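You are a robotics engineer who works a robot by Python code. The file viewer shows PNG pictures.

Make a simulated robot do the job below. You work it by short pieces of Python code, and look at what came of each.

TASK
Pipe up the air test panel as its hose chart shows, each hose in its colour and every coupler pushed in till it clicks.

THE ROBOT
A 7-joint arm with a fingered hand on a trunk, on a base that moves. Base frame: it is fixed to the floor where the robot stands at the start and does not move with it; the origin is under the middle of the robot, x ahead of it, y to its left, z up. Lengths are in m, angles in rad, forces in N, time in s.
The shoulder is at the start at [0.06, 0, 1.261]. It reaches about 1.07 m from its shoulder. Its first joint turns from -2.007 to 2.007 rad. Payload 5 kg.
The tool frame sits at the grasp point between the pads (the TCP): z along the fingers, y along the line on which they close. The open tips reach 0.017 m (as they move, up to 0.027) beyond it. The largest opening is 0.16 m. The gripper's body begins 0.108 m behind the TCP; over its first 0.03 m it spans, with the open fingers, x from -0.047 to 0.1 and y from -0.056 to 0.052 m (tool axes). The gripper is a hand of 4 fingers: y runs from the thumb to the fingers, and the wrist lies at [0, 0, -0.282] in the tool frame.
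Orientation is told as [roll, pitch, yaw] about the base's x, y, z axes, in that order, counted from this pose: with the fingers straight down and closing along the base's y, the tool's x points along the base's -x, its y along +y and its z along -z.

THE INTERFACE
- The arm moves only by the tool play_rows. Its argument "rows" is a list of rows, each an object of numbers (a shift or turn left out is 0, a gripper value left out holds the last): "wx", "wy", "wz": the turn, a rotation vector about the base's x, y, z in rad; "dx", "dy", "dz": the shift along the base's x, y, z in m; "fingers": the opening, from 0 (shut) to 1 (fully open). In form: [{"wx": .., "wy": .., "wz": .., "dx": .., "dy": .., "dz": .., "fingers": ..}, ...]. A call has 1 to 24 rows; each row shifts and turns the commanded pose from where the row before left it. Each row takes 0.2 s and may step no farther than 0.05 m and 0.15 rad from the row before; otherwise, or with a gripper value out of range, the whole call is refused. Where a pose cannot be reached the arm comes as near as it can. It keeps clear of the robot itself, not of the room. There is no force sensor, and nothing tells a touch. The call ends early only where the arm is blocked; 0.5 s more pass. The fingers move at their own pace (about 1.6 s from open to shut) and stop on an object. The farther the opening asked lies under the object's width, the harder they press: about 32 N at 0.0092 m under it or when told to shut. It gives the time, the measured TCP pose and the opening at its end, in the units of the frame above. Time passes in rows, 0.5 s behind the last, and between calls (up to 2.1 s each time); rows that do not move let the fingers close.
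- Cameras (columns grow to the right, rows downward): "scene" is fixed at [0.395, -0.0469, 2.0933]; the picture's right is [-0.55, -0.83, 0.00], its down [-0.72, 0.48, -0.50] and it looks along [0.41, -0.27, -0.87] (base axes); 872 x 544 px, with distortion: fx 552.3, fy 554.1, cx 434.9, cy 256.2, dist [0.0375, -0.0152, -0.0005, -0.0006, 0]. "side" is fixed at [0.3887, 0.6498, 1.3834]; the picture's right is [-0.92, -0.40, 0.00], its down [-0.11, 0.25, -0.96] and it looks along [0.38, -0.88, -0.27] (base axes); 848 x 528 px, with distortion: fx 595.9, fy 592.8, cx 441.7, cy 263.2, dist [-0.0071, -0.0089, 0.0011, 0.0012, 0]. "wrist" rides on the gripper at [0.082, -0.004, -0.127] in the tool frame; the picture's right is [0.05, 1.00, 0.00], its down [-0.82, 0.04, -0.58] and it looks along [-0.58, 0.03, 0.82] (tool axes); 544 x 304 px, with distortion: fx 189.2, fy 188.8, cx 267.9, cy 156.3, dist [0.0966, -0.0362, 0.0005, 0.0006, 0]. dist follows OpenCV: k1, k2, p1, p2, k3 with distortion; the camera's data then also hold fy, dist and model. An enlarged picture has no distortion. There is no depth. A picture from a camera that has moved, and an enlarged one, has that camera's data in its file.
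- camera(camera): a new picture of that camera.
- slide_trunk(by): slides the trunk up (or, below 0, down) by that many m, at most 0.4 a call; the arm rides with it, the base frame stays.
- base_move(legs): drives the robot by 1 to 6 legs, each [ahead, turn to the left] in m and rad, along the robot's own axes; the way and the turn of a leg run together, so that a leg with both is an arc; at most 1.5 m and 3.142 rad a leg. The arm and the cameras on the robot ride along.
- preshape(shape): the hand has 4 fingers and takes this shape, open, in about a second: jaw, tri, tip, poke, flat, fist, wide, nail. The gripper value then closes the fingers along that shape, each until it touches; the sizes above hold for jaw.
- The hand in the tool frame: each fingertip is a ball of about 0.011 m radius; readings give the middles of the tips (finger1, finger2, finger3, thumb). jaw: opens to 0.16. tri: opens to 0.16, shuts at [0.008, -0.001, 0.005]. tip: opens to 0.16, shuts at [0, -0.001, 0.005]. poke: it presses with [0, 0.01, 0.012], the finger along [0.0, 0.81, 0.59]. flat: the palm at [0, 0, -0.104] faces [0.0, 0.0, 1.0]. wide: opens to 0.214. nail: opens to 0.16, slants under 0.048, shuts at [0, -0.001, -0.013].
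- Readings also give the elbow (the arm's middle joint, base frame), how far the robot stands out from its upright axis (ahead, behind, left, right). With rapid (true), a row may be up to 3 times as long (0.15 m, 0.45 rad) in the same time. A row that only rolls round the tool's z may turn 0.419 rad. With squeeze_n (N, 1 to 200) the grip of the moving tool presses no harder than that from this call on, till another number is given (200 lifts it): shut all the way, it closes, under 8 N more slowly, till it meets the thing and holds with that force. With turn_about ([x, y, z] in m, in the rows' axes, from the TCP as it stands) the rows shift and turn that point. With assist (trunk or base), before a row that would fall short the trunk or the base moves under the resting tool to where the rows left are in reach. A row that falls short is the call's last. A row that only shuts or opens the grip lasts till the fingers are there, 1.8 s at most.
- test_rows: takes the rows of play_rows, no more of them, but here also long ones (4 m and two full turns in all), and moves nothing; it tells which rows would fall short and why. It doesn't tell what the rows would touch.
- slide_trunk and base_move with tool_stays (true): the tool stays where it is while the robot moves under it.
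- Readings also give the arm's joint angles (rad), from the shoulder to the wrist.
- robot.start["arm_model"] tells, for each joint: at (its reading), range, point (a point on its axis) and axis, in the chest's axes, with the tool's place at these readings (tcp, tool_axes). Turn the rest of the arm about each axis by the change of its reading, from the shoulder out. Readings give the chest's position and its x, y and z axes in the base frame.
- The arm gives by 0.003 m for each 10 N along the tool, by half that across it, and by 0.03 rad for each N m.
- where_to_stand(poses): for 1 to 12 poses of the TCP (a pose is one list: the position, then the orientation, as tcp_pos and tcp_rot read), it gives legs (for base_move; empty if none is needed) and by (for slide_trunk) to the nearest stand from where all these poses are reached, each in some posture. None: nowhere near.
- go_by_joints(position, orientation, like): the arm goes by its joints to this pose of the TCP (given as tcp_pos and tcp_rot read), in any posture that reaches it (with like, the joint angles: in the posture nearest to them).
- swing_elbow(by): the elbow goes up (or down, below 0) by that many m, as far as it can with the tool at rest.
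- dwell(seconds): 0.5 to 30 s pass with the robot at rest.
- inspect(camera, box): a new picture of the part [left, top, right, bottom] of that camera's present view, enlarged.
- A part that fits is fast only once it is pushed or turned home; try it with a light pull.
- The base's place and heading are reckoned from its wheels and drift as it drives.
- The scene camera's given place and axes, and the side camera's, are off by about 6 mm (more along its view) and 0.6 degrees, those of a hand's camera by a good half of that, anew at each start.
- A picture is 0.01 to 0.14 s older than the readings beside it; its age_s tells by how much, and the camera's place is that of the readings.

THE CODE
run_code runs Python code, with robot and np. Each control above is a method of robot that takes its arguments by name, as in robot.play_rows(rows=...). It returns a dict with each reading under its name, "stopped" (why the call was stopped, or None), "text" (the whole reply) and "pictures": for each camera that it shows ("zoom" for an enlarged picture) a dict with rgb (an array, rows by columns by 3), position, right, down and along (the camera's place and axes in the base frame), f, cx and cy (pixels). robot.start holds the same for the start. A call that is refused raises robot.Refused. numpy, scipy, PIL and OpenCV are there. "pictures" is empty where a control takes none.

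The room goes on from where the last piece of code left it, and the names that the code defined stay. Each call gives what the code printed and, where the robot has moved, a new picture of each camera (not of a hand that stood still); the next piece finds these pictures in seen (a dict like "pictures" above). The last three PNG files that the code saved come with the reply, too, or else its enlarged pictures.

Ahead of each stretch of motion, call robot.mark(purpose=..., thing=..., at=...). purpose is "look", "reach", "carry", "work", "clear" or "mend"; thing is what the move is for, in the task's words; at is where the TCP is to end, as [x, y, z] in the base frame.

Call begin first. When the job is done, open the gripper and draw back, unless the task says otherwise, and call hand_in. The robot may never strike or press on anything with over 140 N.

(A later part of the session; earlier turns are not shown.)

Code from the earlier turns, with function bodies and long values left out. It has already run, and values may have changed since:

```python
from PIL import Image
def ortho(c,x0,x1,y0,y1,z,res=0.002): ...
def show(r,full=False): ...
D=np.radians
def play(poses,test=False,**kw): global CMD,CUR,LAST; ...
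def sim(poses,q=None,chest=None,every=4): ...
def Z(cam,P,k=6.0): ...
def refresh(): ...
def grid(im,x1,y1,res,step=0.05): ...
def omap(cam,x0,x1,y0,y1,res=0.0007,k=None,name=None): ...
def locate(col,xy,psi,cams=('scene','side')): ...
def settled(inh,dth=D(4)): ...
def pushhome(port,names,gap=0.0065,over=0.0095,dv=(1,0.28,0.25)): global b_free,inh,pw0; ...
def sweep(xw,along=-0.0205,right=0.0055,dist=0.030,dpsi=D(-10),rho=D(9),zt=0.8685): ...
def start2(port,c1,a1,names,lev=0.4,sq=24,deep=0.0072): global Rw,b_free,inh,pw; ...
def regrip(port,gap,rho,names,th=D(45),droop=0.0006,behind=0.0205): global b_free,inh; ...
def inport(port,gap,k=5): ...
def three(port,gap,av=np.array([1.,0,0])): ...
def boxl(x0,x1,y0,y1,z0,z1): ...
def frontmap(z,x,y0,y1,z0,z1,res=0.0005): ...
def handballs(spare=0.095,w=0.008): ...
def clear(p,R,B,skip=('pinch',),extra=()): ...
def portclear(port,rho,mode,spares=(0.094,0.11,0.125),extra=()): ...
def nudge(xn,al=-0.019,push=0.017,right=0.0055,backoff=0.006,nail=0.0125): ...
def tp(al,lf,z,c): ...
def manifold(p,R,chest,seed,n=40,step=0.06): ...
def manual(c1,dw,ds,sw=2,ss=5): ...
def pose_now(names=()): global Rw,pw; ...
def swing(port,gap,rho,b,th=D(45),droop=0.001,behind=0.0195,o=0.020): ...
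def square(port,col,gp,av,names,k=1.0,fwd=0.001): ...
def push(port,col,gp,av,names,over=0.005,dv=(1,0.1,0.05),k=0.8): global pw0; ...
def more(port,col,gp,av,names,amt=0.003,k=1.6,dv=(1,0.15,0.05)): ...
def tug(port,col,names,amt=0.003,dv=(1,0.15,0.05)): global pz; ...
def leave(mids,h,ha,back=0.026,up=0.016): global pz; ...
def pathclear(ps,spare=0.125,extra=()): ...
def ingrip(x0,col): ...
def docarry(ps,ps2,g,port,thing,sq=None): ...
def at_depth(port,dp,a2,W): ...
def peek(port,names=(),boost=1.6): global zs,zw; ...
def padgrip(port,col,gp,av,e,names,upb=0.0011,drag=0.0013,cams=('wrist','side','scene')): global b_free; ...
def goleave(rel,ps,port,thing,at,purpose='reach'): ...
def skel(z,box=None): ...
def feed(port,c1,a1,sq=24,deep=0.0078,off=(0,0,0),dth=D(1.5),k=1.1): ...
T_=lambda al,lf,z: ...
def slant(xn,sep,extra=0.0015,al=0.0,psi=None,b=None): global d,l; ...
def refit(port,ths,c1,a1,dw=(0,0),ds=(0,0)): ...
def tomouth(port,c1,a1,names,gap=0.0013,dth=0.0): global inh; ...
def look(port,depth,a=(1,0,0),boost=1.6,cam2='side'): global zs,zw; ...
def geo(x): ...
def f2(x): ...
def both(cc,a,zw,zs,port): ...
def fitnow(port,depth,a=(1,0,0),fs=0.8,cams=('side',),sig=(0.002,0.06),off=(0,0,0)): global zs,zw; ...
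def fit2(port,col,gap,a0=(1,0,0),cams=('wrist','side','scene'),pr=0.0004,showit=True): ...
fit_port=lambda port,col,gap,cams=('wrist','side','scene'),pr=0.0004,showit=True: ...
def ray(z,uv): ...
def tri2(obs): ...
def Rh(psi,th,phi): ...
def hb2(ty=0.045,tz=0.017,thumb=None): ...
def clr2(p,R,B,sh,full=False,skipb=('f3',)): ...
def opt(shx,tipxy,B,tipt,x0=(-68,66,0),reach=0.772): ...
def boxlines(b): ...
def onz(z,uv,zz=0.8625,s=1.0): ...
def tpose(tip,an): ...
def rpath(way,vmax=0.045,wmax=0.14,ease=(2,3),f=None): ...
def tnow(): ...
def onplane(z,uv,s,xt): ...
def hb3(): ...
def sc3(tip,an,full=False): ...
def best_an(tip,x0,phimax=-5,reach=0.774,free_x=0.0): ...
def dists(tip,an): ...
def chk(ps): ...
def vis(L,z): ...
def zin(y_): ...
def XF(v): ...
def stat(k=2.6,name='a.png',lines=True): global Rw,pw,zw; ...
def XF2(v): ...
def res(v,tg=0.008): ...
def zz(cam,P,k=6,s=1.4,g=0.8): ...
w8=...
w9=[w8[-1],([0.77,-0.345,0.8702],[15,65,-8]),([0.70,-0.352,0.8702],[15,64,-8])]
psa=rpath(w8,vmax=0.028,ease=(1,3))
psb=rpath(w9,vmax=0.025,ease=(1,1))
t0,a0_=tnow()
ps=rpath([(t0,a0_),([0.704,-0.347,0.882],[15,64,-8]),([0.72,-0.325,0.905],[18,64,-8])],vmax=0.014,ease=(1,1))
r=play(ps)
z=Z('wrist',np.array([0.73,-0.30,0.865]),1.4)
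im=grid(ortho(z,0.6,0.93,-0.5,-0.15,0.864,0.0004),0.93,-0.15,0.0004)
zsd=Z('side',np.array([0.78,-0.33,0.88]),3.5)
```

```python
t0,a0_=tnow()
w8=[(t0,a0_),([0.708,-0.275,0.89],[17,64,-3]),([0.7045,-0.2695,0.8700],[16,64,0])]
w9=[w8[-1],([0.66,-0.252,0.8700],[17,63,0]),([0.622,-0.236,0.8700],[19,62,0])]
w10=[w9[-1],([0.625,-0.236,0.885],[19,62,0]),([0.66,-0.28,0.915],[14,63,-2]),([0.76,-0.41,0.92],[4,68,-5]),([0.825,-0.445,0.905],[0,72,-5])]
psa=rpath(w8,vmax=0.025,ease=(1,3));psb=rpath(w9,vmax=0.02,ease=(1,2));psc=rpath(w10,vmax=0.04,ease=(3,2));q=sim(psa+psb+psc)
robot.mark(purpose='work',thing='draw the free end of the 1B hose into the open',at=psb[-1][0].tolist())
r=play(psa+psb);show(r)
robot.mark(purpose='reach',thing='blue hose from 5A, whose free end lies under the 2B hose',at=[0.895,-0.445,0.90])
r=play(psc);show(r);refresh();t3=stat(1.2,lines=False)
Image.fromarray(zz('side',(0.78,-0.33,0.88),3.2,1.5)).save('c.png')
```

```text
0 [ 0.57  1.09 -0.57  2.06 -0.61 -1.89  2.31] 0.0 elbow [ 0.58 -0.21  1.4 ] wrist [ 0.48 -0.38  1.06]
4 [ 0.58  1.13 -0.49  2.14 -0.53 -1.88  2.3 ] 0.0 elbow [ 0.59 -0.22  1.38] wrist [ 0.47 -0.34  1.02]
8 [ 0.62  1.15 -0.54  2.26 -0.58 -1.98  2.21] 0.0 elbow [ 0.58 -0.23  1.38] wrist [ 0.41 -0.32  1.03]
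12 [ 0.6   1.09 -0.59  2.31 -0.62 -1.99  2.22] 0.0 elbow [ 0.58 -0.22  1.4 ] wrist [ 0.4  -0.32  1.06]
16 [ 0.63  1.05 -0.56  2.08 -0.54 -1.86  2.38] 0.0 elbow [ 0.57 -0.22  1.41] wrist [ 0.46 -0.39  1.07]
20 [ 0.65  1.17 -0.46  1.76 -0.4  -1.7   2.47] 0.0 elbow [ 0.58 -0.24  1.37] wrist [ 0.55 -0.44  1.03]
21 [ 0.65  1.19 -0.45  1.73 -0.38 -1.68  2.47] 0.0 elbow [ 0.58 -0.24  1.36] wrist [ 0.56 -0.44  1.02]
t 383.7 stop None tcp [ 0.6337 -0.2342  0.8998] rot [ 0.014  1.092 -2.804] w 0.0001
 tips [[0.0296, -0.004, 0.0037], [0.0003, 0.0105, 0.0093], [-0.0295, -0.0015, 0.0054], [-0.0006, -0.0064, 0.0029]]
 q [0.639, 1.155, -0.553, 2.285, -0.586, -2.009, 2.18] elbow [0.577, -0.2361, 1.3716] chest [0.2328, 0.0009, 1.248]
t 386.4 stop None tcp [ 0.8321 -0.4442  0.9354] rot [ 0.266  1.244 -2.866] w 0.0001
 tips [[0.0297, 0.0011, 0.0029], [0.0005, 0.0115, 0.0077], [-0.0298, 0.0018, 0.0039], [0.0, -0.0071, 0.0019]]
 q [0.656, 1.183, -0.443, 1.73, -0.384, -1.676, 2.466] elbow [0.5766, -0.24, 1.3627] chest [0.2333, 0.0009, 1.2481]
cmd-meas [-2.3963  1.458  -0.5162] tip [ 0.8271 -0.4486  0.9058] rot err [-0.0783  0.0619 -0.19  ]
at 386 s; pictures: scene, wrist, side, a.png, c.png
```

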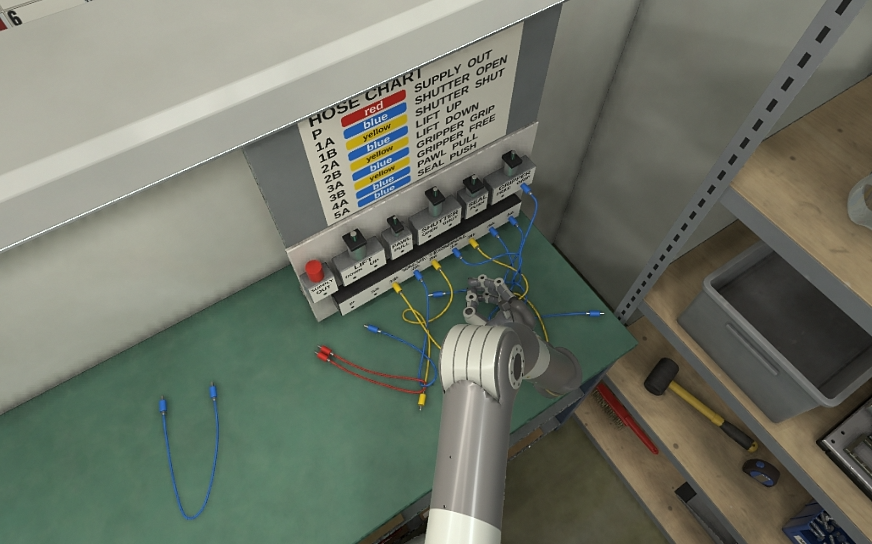

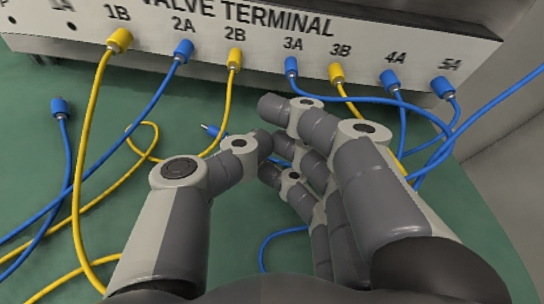

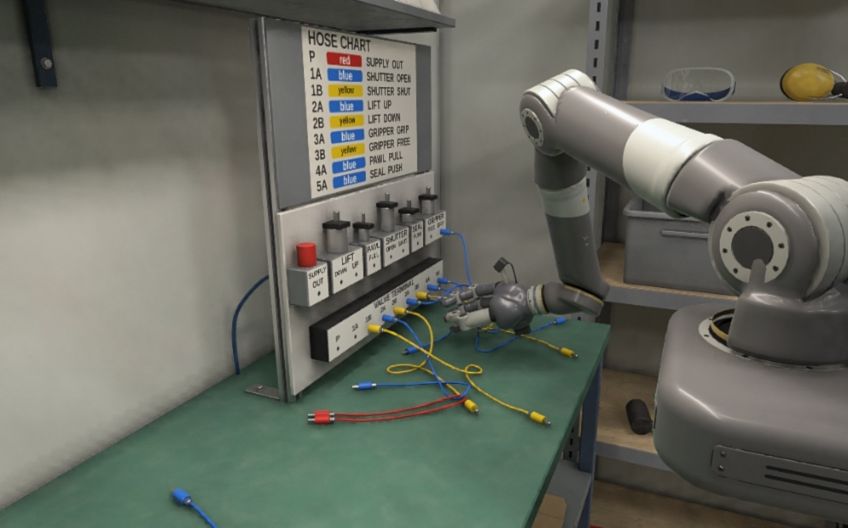

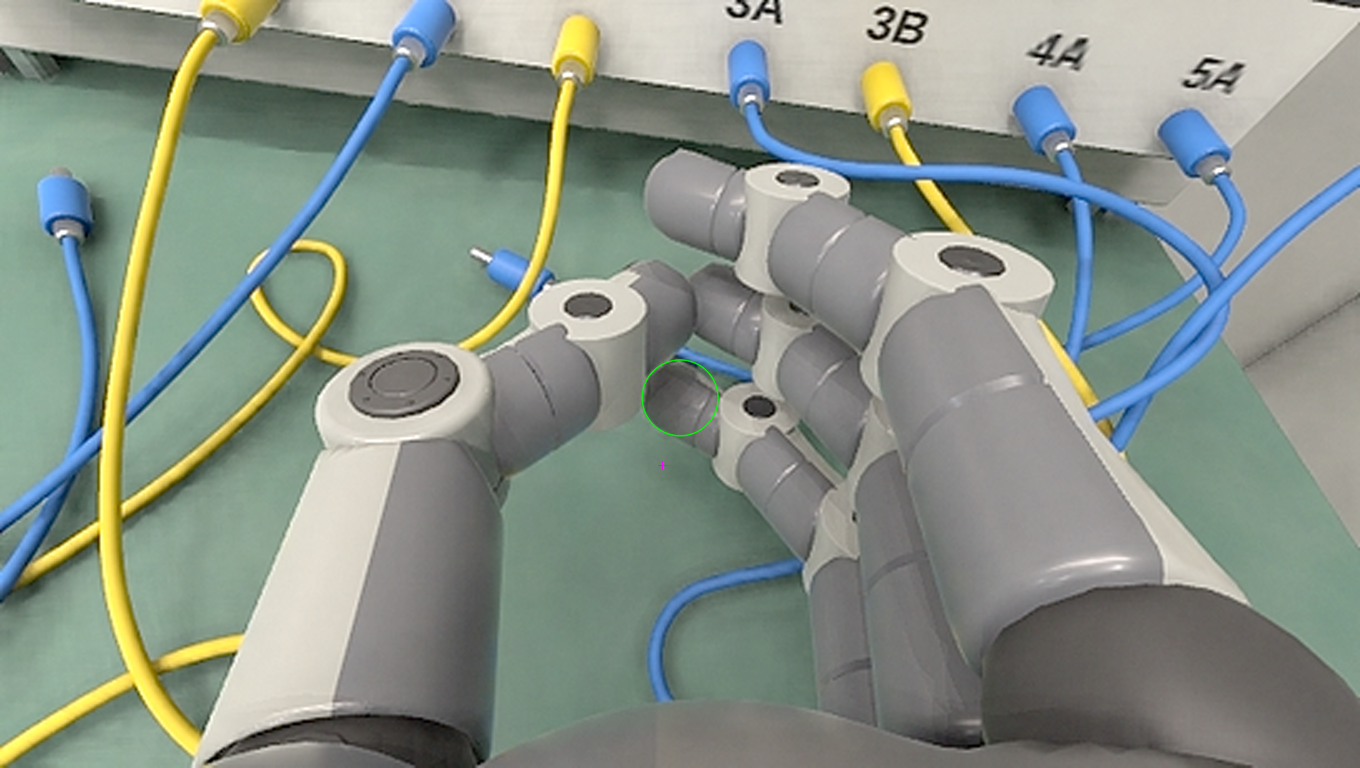

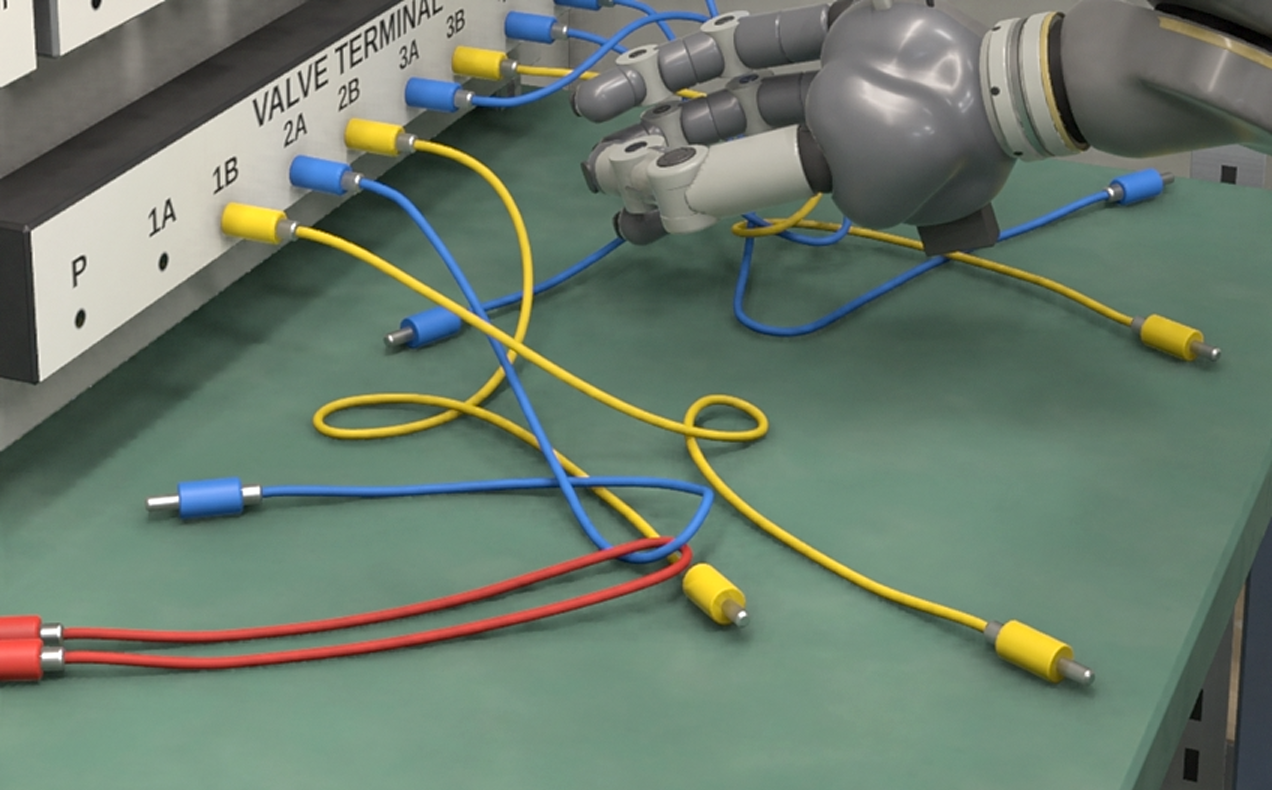

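```python
print([onz(Z('side',np.array([0.78,-0.33,0.88]),3.2),uv,z_,1.5).round(4) for uv,z_ in(((555,278),0.8635),((600,252),0.8635))])
t0,a0_=tnow()
w8=[(t0,a0_),([0.862,-0.443,0.885],[-6,72,-5]),([0.886,-0.442,0.880],[-10,72,-5]),([0.8905,-0.442,0.8704],[-10,72,-6])]
w9=[w8[-1],([0.84,-0.44,0.8704],[-6,70,-7]),([0.792,-0.432,0.8704],[0,67,-8])]
w10=[w9[-1],([0.797,-0.434,0.885],[0,67,-8]),([0.79,-0.43,0.92],[2,66,-8])]
psa=rpath(w8,vmax=0.018,ease=(1,2));psb=rpath(w9,vmax=0.02,ease=(1,2));psc=rpath(w10,vmax=0.02,ease=(1,1));q=sim(psa+psb+psc)
robot.mark(purpose='work',thing='draw the free end of the 5A hose into the open',at=psb[-1][0].tolist())
r=play(psa+psb+psc);show(r);refresh();t3=stat(1.2,lines=False)
Image.fromarray(zz('side',(0.78,-0.33,0.88),3.2,1.5)).save('c.png')
```

```text
[array([ 0.8748, -0.4624,  0.8635]), array([ 0.8677, -0.4992,  0.8635])]
0 [ 0.65  1.19 -0.44  1.73 -0.36 -1.66  2.46] 0.0 elbow [ 0.58 -0.24  1.36] wrist [ 0.57 -0.44  1.02]
4 [ 0.54  1.24 -0.39  1.68 -0.18 -1.47  2.36] 0.0 elbow [ 0.61 -0.21  1.34] wrist [ 0.63 -0.39  0.99]
8 [ 0.58  1.23 -0.42  1.74 -0.25 -1.57  2.37] 0.0 elbow [ 0.6  -0.22  1.34] wrist [ 0.59 -0.41  0.99]
12 [ 0.63  1.21 -0.49  1.79 -0.39 -1.68  2.39] 0.0001 elbow [ 0.59 -0.23  1.35] wrist [ 0.54 -0.43  1.01]
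16 [ 0.59  1.11 -0.55  1.84 -0.48 -1.67  2.44] 0.0 elbow [ 0.58 -0.22  1.39] wrist [ 0.54 -0.43  1.06]
t 390.3 stop None tcp [ 0.7983 -0.427   0.9477] rot [ 0.297  1.13  -2.779] w 0.0001
 tips [[0.0299, 0.0052, 0.0069], [0.0001, 0.01, 0.0081], [-0.0311, 0.005, 0.0061], [-0.0002, -0.0095, 0.0044]]
 q [0.583, 1.11, -0.564, 1.847, -0.468, -1.686, 2.463] elbow [0.5824, -0.2162, 1.3878] chest [0.2332, 0.0002, 1.2451]
cmd-meas [-0.2184  1.5221  1.076 ] tip [ 0.7919 -0.4368  0.9176] rot err [ 0.1243  0.1137 -0.0023]
at 392 s; pictures: scene, wrist, side, a.png, c.png
```

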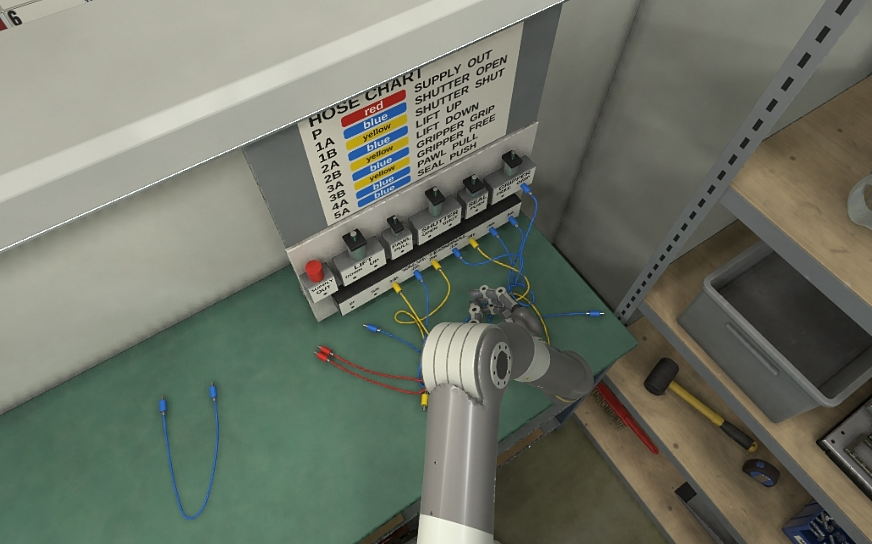

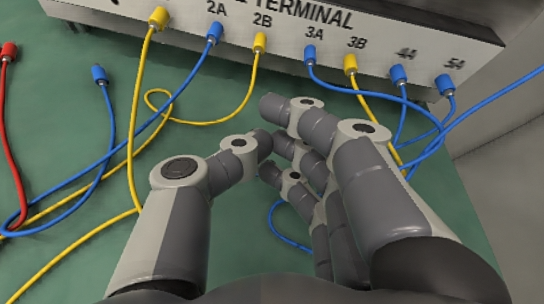

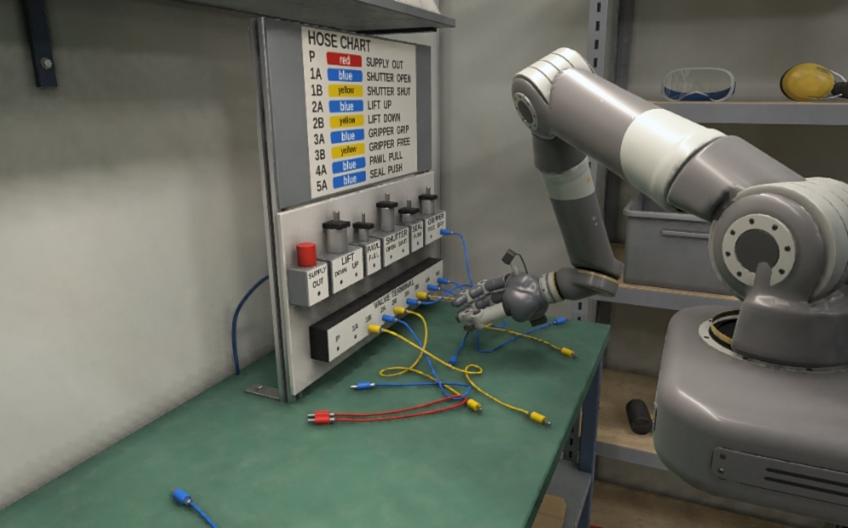

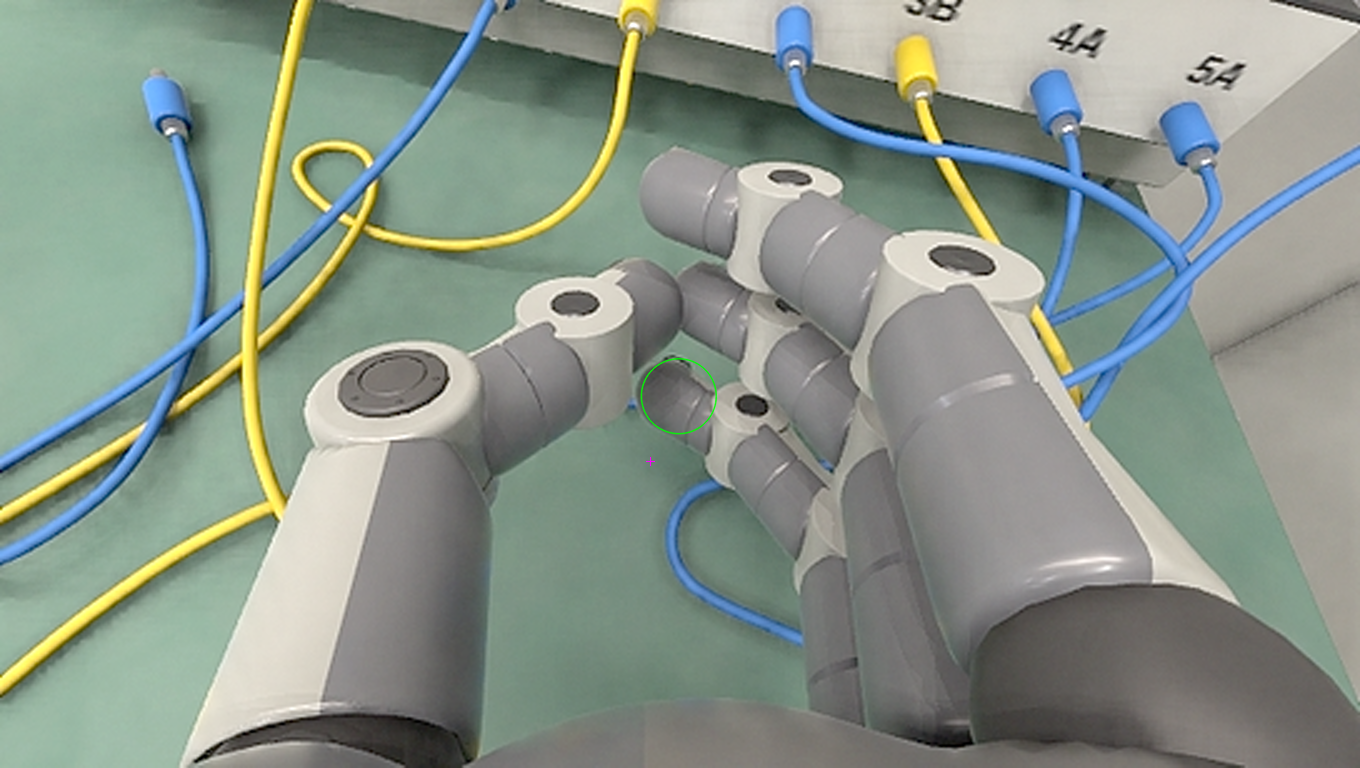

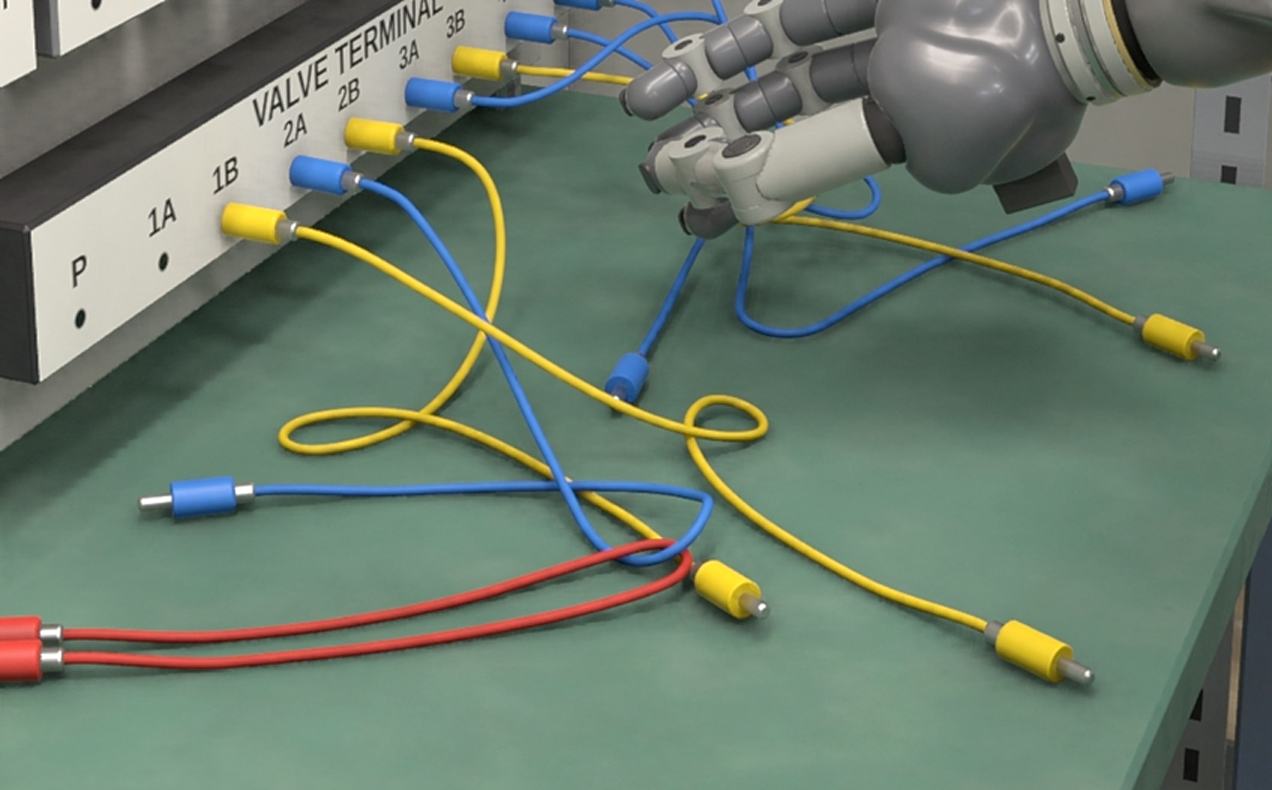

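```python
omap('scene',0.70,0.98,-0.28,0.0,0.00035,name='b.png')
xl=locate('R',(0.912,-0.074),D(28),cams=('scene',));xr=locate('R',(0.922,-0.088),D(28),cams=('scene',));xb=locate('B',(0.91,-0.203),D(32))
```

```text
coupler [ 0.9117 -0.0745  0.8674] 27.211259824160397 3.6587259016237394e-05 [158]
coupler [ 0.9208 -0.0877  0.8674] 27.655859983043005 8.785493442453863e-05 [156]
coupler [ 0.9109 -0.2061  0.8674] 36.09247181290674 0.00018631128867457614 [161, 238]
at 397 s; pictures: b.png, a.png
```

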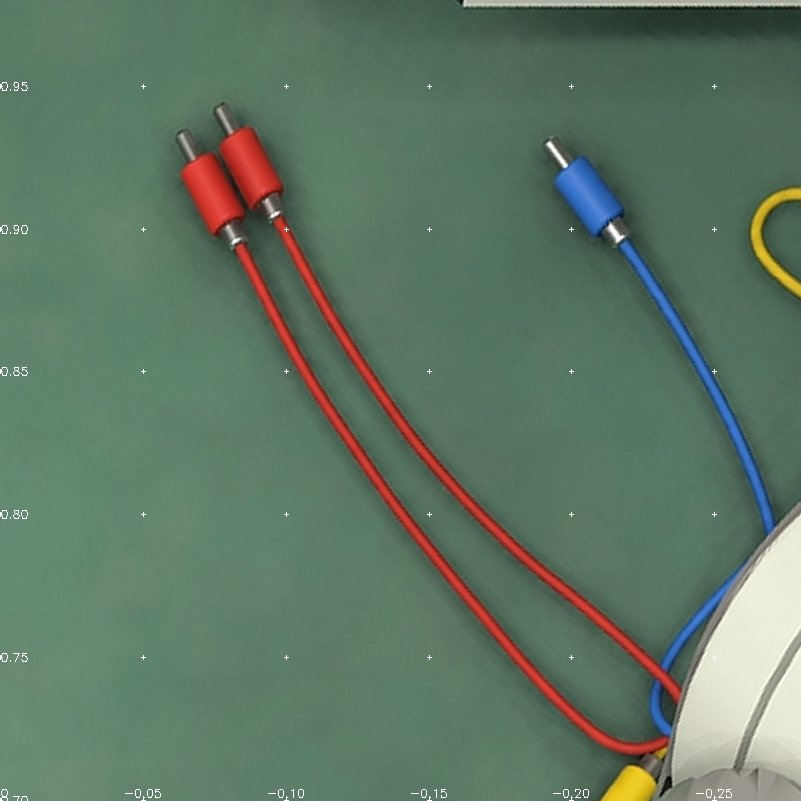

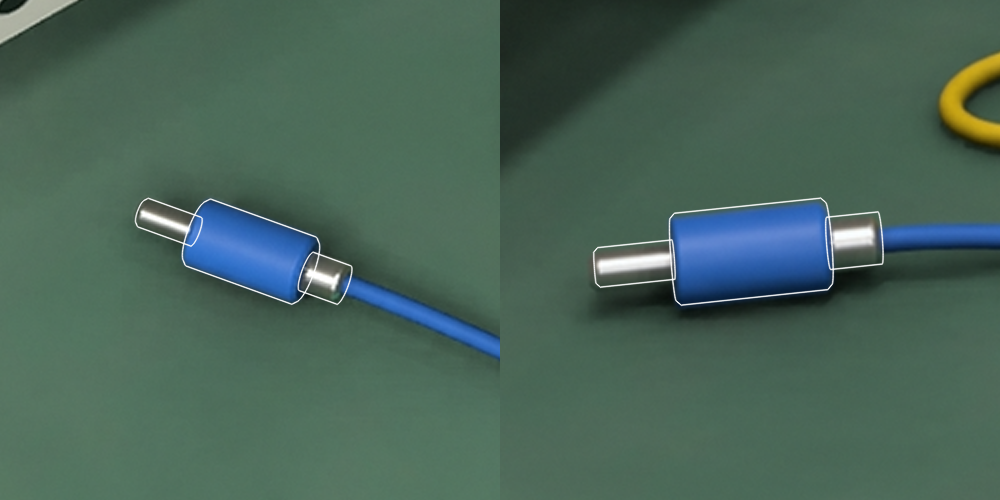

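```python
t0,a0_=tnow();LK=np.array([0.72,-0.225])
def arc(r_,az0,az1,n=4,z_=0.8706,h0=-20,h1=50,th0=66,th1=62,ph=-12):
    return [([*(LK+r_*np.array([np.cos(D(az)),np.sin(D(az))])),z_],[h0+(h1-h0)*t,th0+(th1-th0)*t,ph]) for t,az in zip(np.linspace(0,1,n),np.linspace(az0,az1,n))]
st=np.array([0.885,-0.0988]);r1=np.linalg.norm(st-LK);az=np.degrees(np.arctan2(*(st-LK)[::-1]));print(r1,az)
wa=arc(r1,az,102,5,h0=-15,h1=48)
w8=[(t0,a0_),([0.79,-0.30,0.96],[-3,66,-10]),([0.85,-0.125,0.925],[-13,66,-12]),([0.883,-0.1,0.885],[-15,66,-12]),wa[0]]
e_=np.array(wa[-1][0])
w10=[wa[-1],(e_+[0.004,0,0.016],wa[-1][1]),([0.77,-0.07,0.915],[25,64,-12]),([0.85,-0.125,0.905],[-5,66,-12])]
psa=rpath(w8,vmax=0.045,wmax=0.12,ease=(2,4));psb=rpath(wa,vmax=0.026,wmax=0.12,ease=(2,2));psc=rpath(w10,vmax=0.04,wmax=0.14,ease=(2,2));q=sim(psa+psb+psc);chk(psa)
robot.mark(purpose='reach',thing='red hose',at=psa[-1][0].tolist())
r=play(psa);show(r)
robot.mark(purpose='work',thing='part the two couplers of the red hose',at=psb[-1][0].tolist())
r=play(psb+psc);show(r);refresh();t3=stat(1.2,lines=False)
Image.fromarray(zz('side',(0.8,-0.1,0.87),2.6,1.5)).save('c.png')
```

```text
0.20772924685753813 37.41051191117807
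0 [ 0.55  1.08 -0.56  1.9  -0.45 -1.68  2.44] 0.0 elbow [ 0.59 -0.21  1.4 ] wrist [ 0.54 -0.42  1.07]
4 [ 0.27  0.86 -0.47  2.35 -0.12 -1.61  2.18] 0.0 elbow [ 0.59 -0.1   1.47] wrist [ 0.55 -0.23  1.1 ]
8 [-0.06  0.92 -0.19  2.33  0.53 -1.46  1.96] 0.0 elbow [0.62 0.01 1.45] wrist [ 0.62 -0.05  1.06]
12 [-0.08  1.05 -0.16  2.22  0.58 -1.47  1.95] 0.0 elbow [0.65 0.02 1.41] wrist [ 0.64 -0.03  1.01]
16 [-0.02  1.06 -0.24  2.37  0.2  -1.75  2.02] 0.0 elbow [ 0.65 -0.    1.4 ] wrist [ 0.57 -0.08  1.02]
20 [ 0.03  1.13 -0.46  2.41 -0.26 -2.01  2.01] 0.0 elbow [ 0.66 -0.03  1.38] wrist [ 0.52 -0.15  1.03]
24 [ 0.02  1.16 -0.6   2.39 -0.48 -2.12  2.  ] 0.0 elbow [ 0.66 -0.03  1.37] wrist [ 0.51 -0.2   1.04]
28 [ 0.02  1.   -0.51  2.41 -0.21 -1.89  2.13] 0.0 elbow [ 0.64 -0.03  1.42] wrist [ 0.55 -0.17  1.07]
32 [-0.05  0.98 -0.35  2.35  0.27 -1.61  2.11] 0.0 elbow [0.64 0.   1.43] wrist [ 0.6  -0.1   1.05]
33 [-0.06  0.99 -0.33  2.33  0.31 -1.59  2.1 ] 0.0 elbow [0.64 0.01 1.43] wrist [ 0.6  -0.1   1.05]
[(-417, 66, 'bench', 'f3', np.float64(0.518)), (-390, 79, 'bench', 'f3', np.float64(0.489)), (-348, 93, 'bench', 'f3', np.float64(0.446)), (-304, 99, 'bench', 'f3', np.float64(0.405)), (-259, 97, 'bench', 'f3', np.float64(0.373)), (-216, 92, 'bench', 'f3', np.float64(0.355)), (-175, 83, 'bench', 'f3', np.float64(0.349)), (-137, 71, 'bench', 'f3', np.float64(0.359)), (-114, 54, 'bench', 'f3', np.float64(0.382)), (-103, 35, 'bench', 'f3', np.float64(0.404)), (-99, 19, 'bench', 'f3', np.float64(0.417)), (-99, 10, 'bench', 'f3', np.float64(0.423))]
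t 400.0 stop None tcp [ 0.8952 -0.0978  0.9015] rot [ 0.453  1.108 -2.912] w 0.0001
 tips [[0.0301, -0.0021, 0.0037], [-0.0006, 0.011, 0.0083], [-0.0297, 0.0007, 0.0051], [-0.0003, -0.0066, 0.0032]]
 q [-0.072, 1.049, -0.148, 2.201, 0.621, -1.456, 1.936] elbow [0.6484, 0.02, 1.4065] chest [0.2321, 0.0005, 1.2465]
t 405.0 stop None tcp [ 0.8584 -0.121   0.9313] rot [ 0.435  1.107 -2.75 ] w 0.0001
 tips [[0.0299, 0.0021, 0.004], [-0.0006, 0.011, 0.0083], [-0.0301, 0.0023, 0.0047], [-0.0003, -0.0066, 0.0032]]
 q [-0.035, 0.998, -0.319, 2.325, 0.318, -1.599, 2.1] elbow [0.6369, 0.001, 1.426] chest [0.2337, 0.0006, 1.2479]
cmd-meas [0.0438 1.5412 2.034 ] tip [ 0.8503 -0.1291  0.903 ] rot err [ 0.0578 -0.0815 -0.0715]
at 407 s; pictures: scene, wrist, side, a.png, c.png
```

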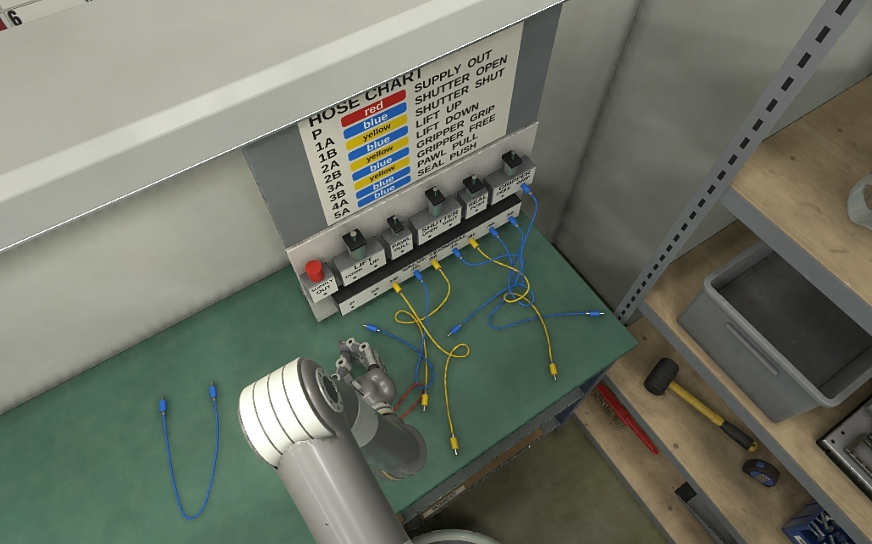

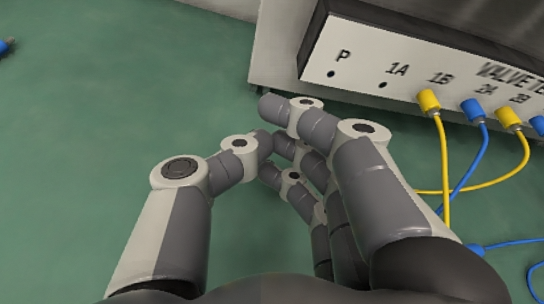

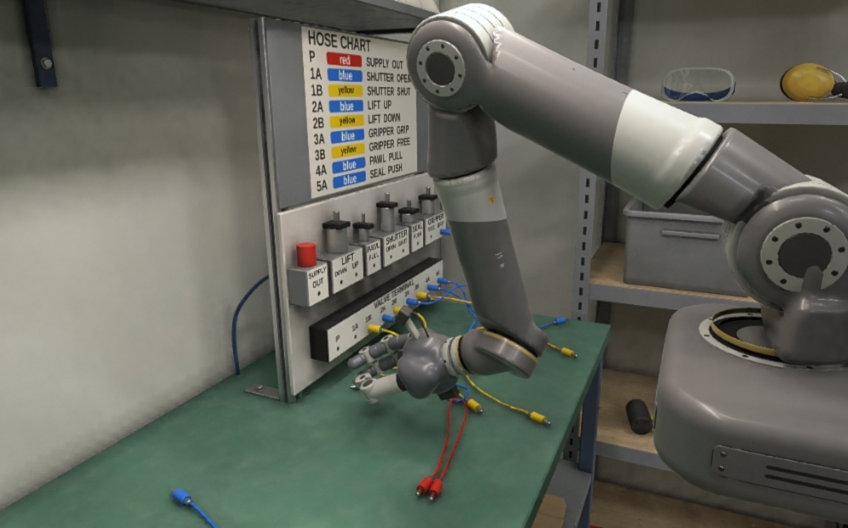

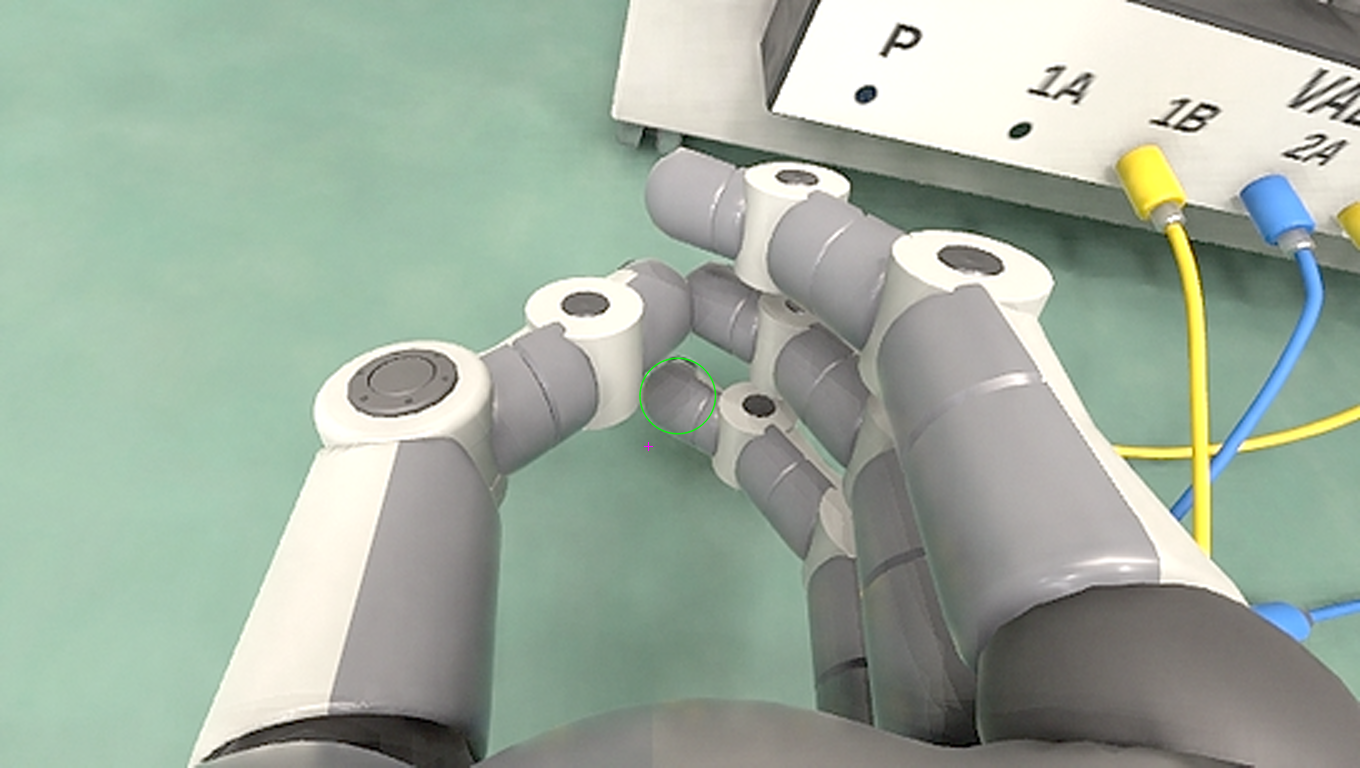

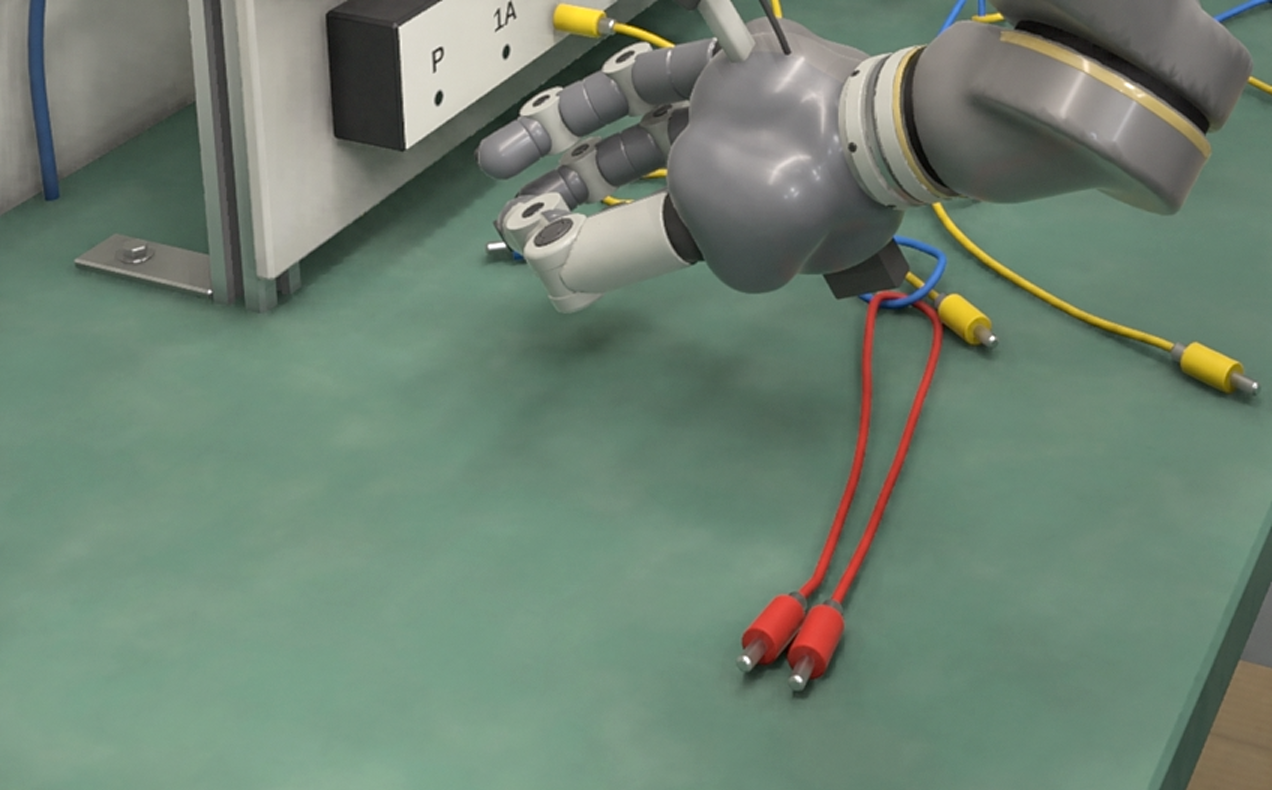

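```python
t0,a0_=tnow()
wa=[([0.882,-0.249,0.8706],[-20,66,-12]),([0.848,-0.195,0.8706],[-8,65,-12]),([0.812,-0.158,0.8706],[8,64,-12]),([0.778,-0.14,0.8706],[24,63,-12])]
w8=[(t0,a0_),([0.868,-0.215,0.90],[-16,66,-12]),([0.881,-0.247,0.884],[-20,66,-12]),wa[0]]
w10=[wa[-1],([0.783,-0.143,0.887],[25,63,-12]),([0.74,-0.09,0.915],[50,62,-8]),([0.70,-0.04,0.905],[75,62,-5])]
psa=rpath(w8,vmax=0.035,wmax=0.12,ease=(1,3));psb=rpath(wa,vmax=0.024,wmax=0.12,ease=(1,2));psc=rpath(w10,vmax=0.04,wmax=0.14,ease=(2,2));q=sim(psa+psb+psc);chk(psa+psb)
robot.mark(purpose='work',thing='draw the free end of the 2A hose into the open',at=psb[-1][0].tolist())
r=play(psa+psb);show(r)
robot.mark(purpose='reach',thing='red hose',at=[0.70,-0.01,0.90])
r=play(psc);show(r);refresh();t3=stat(1.4,lines=False)
Image.fromarray(zz('side',(0.76,-0.08,0.87),2.8,1.5)).save('c.png')
```

```text
0 [-0.03  0.99 -0.33  2.32  0.32 -1.57  2.1 ] 0.0 elbow [ 0.64 -0.    1.43] wrist [ 0.6  -0.1   1.05]
4 [ 0.03  1.06 -0.38  2.15  0.36 -1.39  2.11] 0.0 elbow [ 0.65 -0.02  1.41] wrist [ 0.65 -0.15  1.03]
8 [ 0.05  1.1  -0.36  2.17  0.32 -1.5   2.13] 0.0 elbow [ 0.65 -0.03  1.39] wrist [ 0.63 -0.15  1.02]
12 [ 0.12  1.12 -0.45  2.26 -0.04 -1.81  2.17] 0.0 elbow [ 0.65 -0.06  1.38] wrist [ 0.57 -0.19  1.02]
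16 [ 0.13  1.13 -0.57  2.23 -0.29 -1.93  2.2 ] 0.0 elbow [ 0.65 -0.07  1.38] wrist [ 0.56 -0.24  1.04]
20 [ 0.07  1.1  -0.71  2.16 -0.66 -2.08  2.27] 0.0 elbow [ 0.65 -0.05  1.4 ] wrist [ 0.59 -0.27  1.08]
24 [-0.01  1.17 -0.74  2.05 -0.86 -2.18  2.25] 0.0 elbow [ 0.66 -0.02  1.37] wrist [ 0.64 -0.27  1.07]
[(-139, 45, 'bench', 'f3', np.float64(0.384)), (-168, 44, 'bench', 'f3', np.float64(0.394)), (-196, 42, 'bench', 'f3', np.float64(0.407)), (-223, 38, 'bench', 'f3', np.float64(0.423)), (-242, 30, 'bench', 'f3', np.float64(0.439)), (-248, 18, 'bench', 'f3', np.float64(0.45)), (-249, 10, 'bench', 'f3', np.float64(0.454)), (-239, 10, 'bench', 'f3', np.float64(0.446)), (-219, 10, 'bench', 'f3', np.float64(0.432)), (-199, 10, 'bench', 'f3', np.float64(0.419)), (-182, 10, 'bench', 'f3', np.float64(0.408)), (-166, 10, 'bench', 'f3', np.float64(0.402)), (-155, 10, 'bench', 'f3', np.float64(0.402)), (-146, 10, 'bench', 'f3', np.float64(0.405)), (-141, 10, 'bench', 'f3', np.float64(0.41)), (-140, 10, 'bench', 'f3', np.float64(0.414))]
t 411.1 stop None tcp [ 0.786  -0.1317  0.8999] rot [ 0.411  1.061 -2.268] w 0.0001
 tips [[0.0297, -0.0039, 0.0031], [-0.0001, 0.0102, 0.0092], [-0.0299, 0.0039, 0.0064], [-0.0003, -0.0066, 0.0032]]
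 q [0.145, 1.148, -0.541, 2.232, -0.255, -1.936, 2.176] elbow [0.6526, -0.0717, 1.3705] chest [0.2332, 0.0002, 1.2469]
t 413.5 stop None tcp [ 0.6993 -0.0301  0.9314] rot [ 0.165  1.077 -1.652] w 0.0001
 tips [[0.0298, 0.0024, 0.0048], [0.0003, 0.0107, 0.0079], [-0.0298, 0.0023, 0.0049], [-0.0003, -0.0066, 0.0032]]
 q [-0.007, 1.175, -0.737, 2.049, -0.853, -2.183, 2.248] elbow [0.6607, -0.0221, 1.3693] chest [0.2331, 0.0005, 1.2473]
cmd-meas [0.674  0.483  2.4798] tip [ 0.702  -0.0404  0.9024] rot err [ 0.0544 -0.0134 -0.357 ]
at 415 s; pictures: scene, wrist, side, a.png, c.png
```

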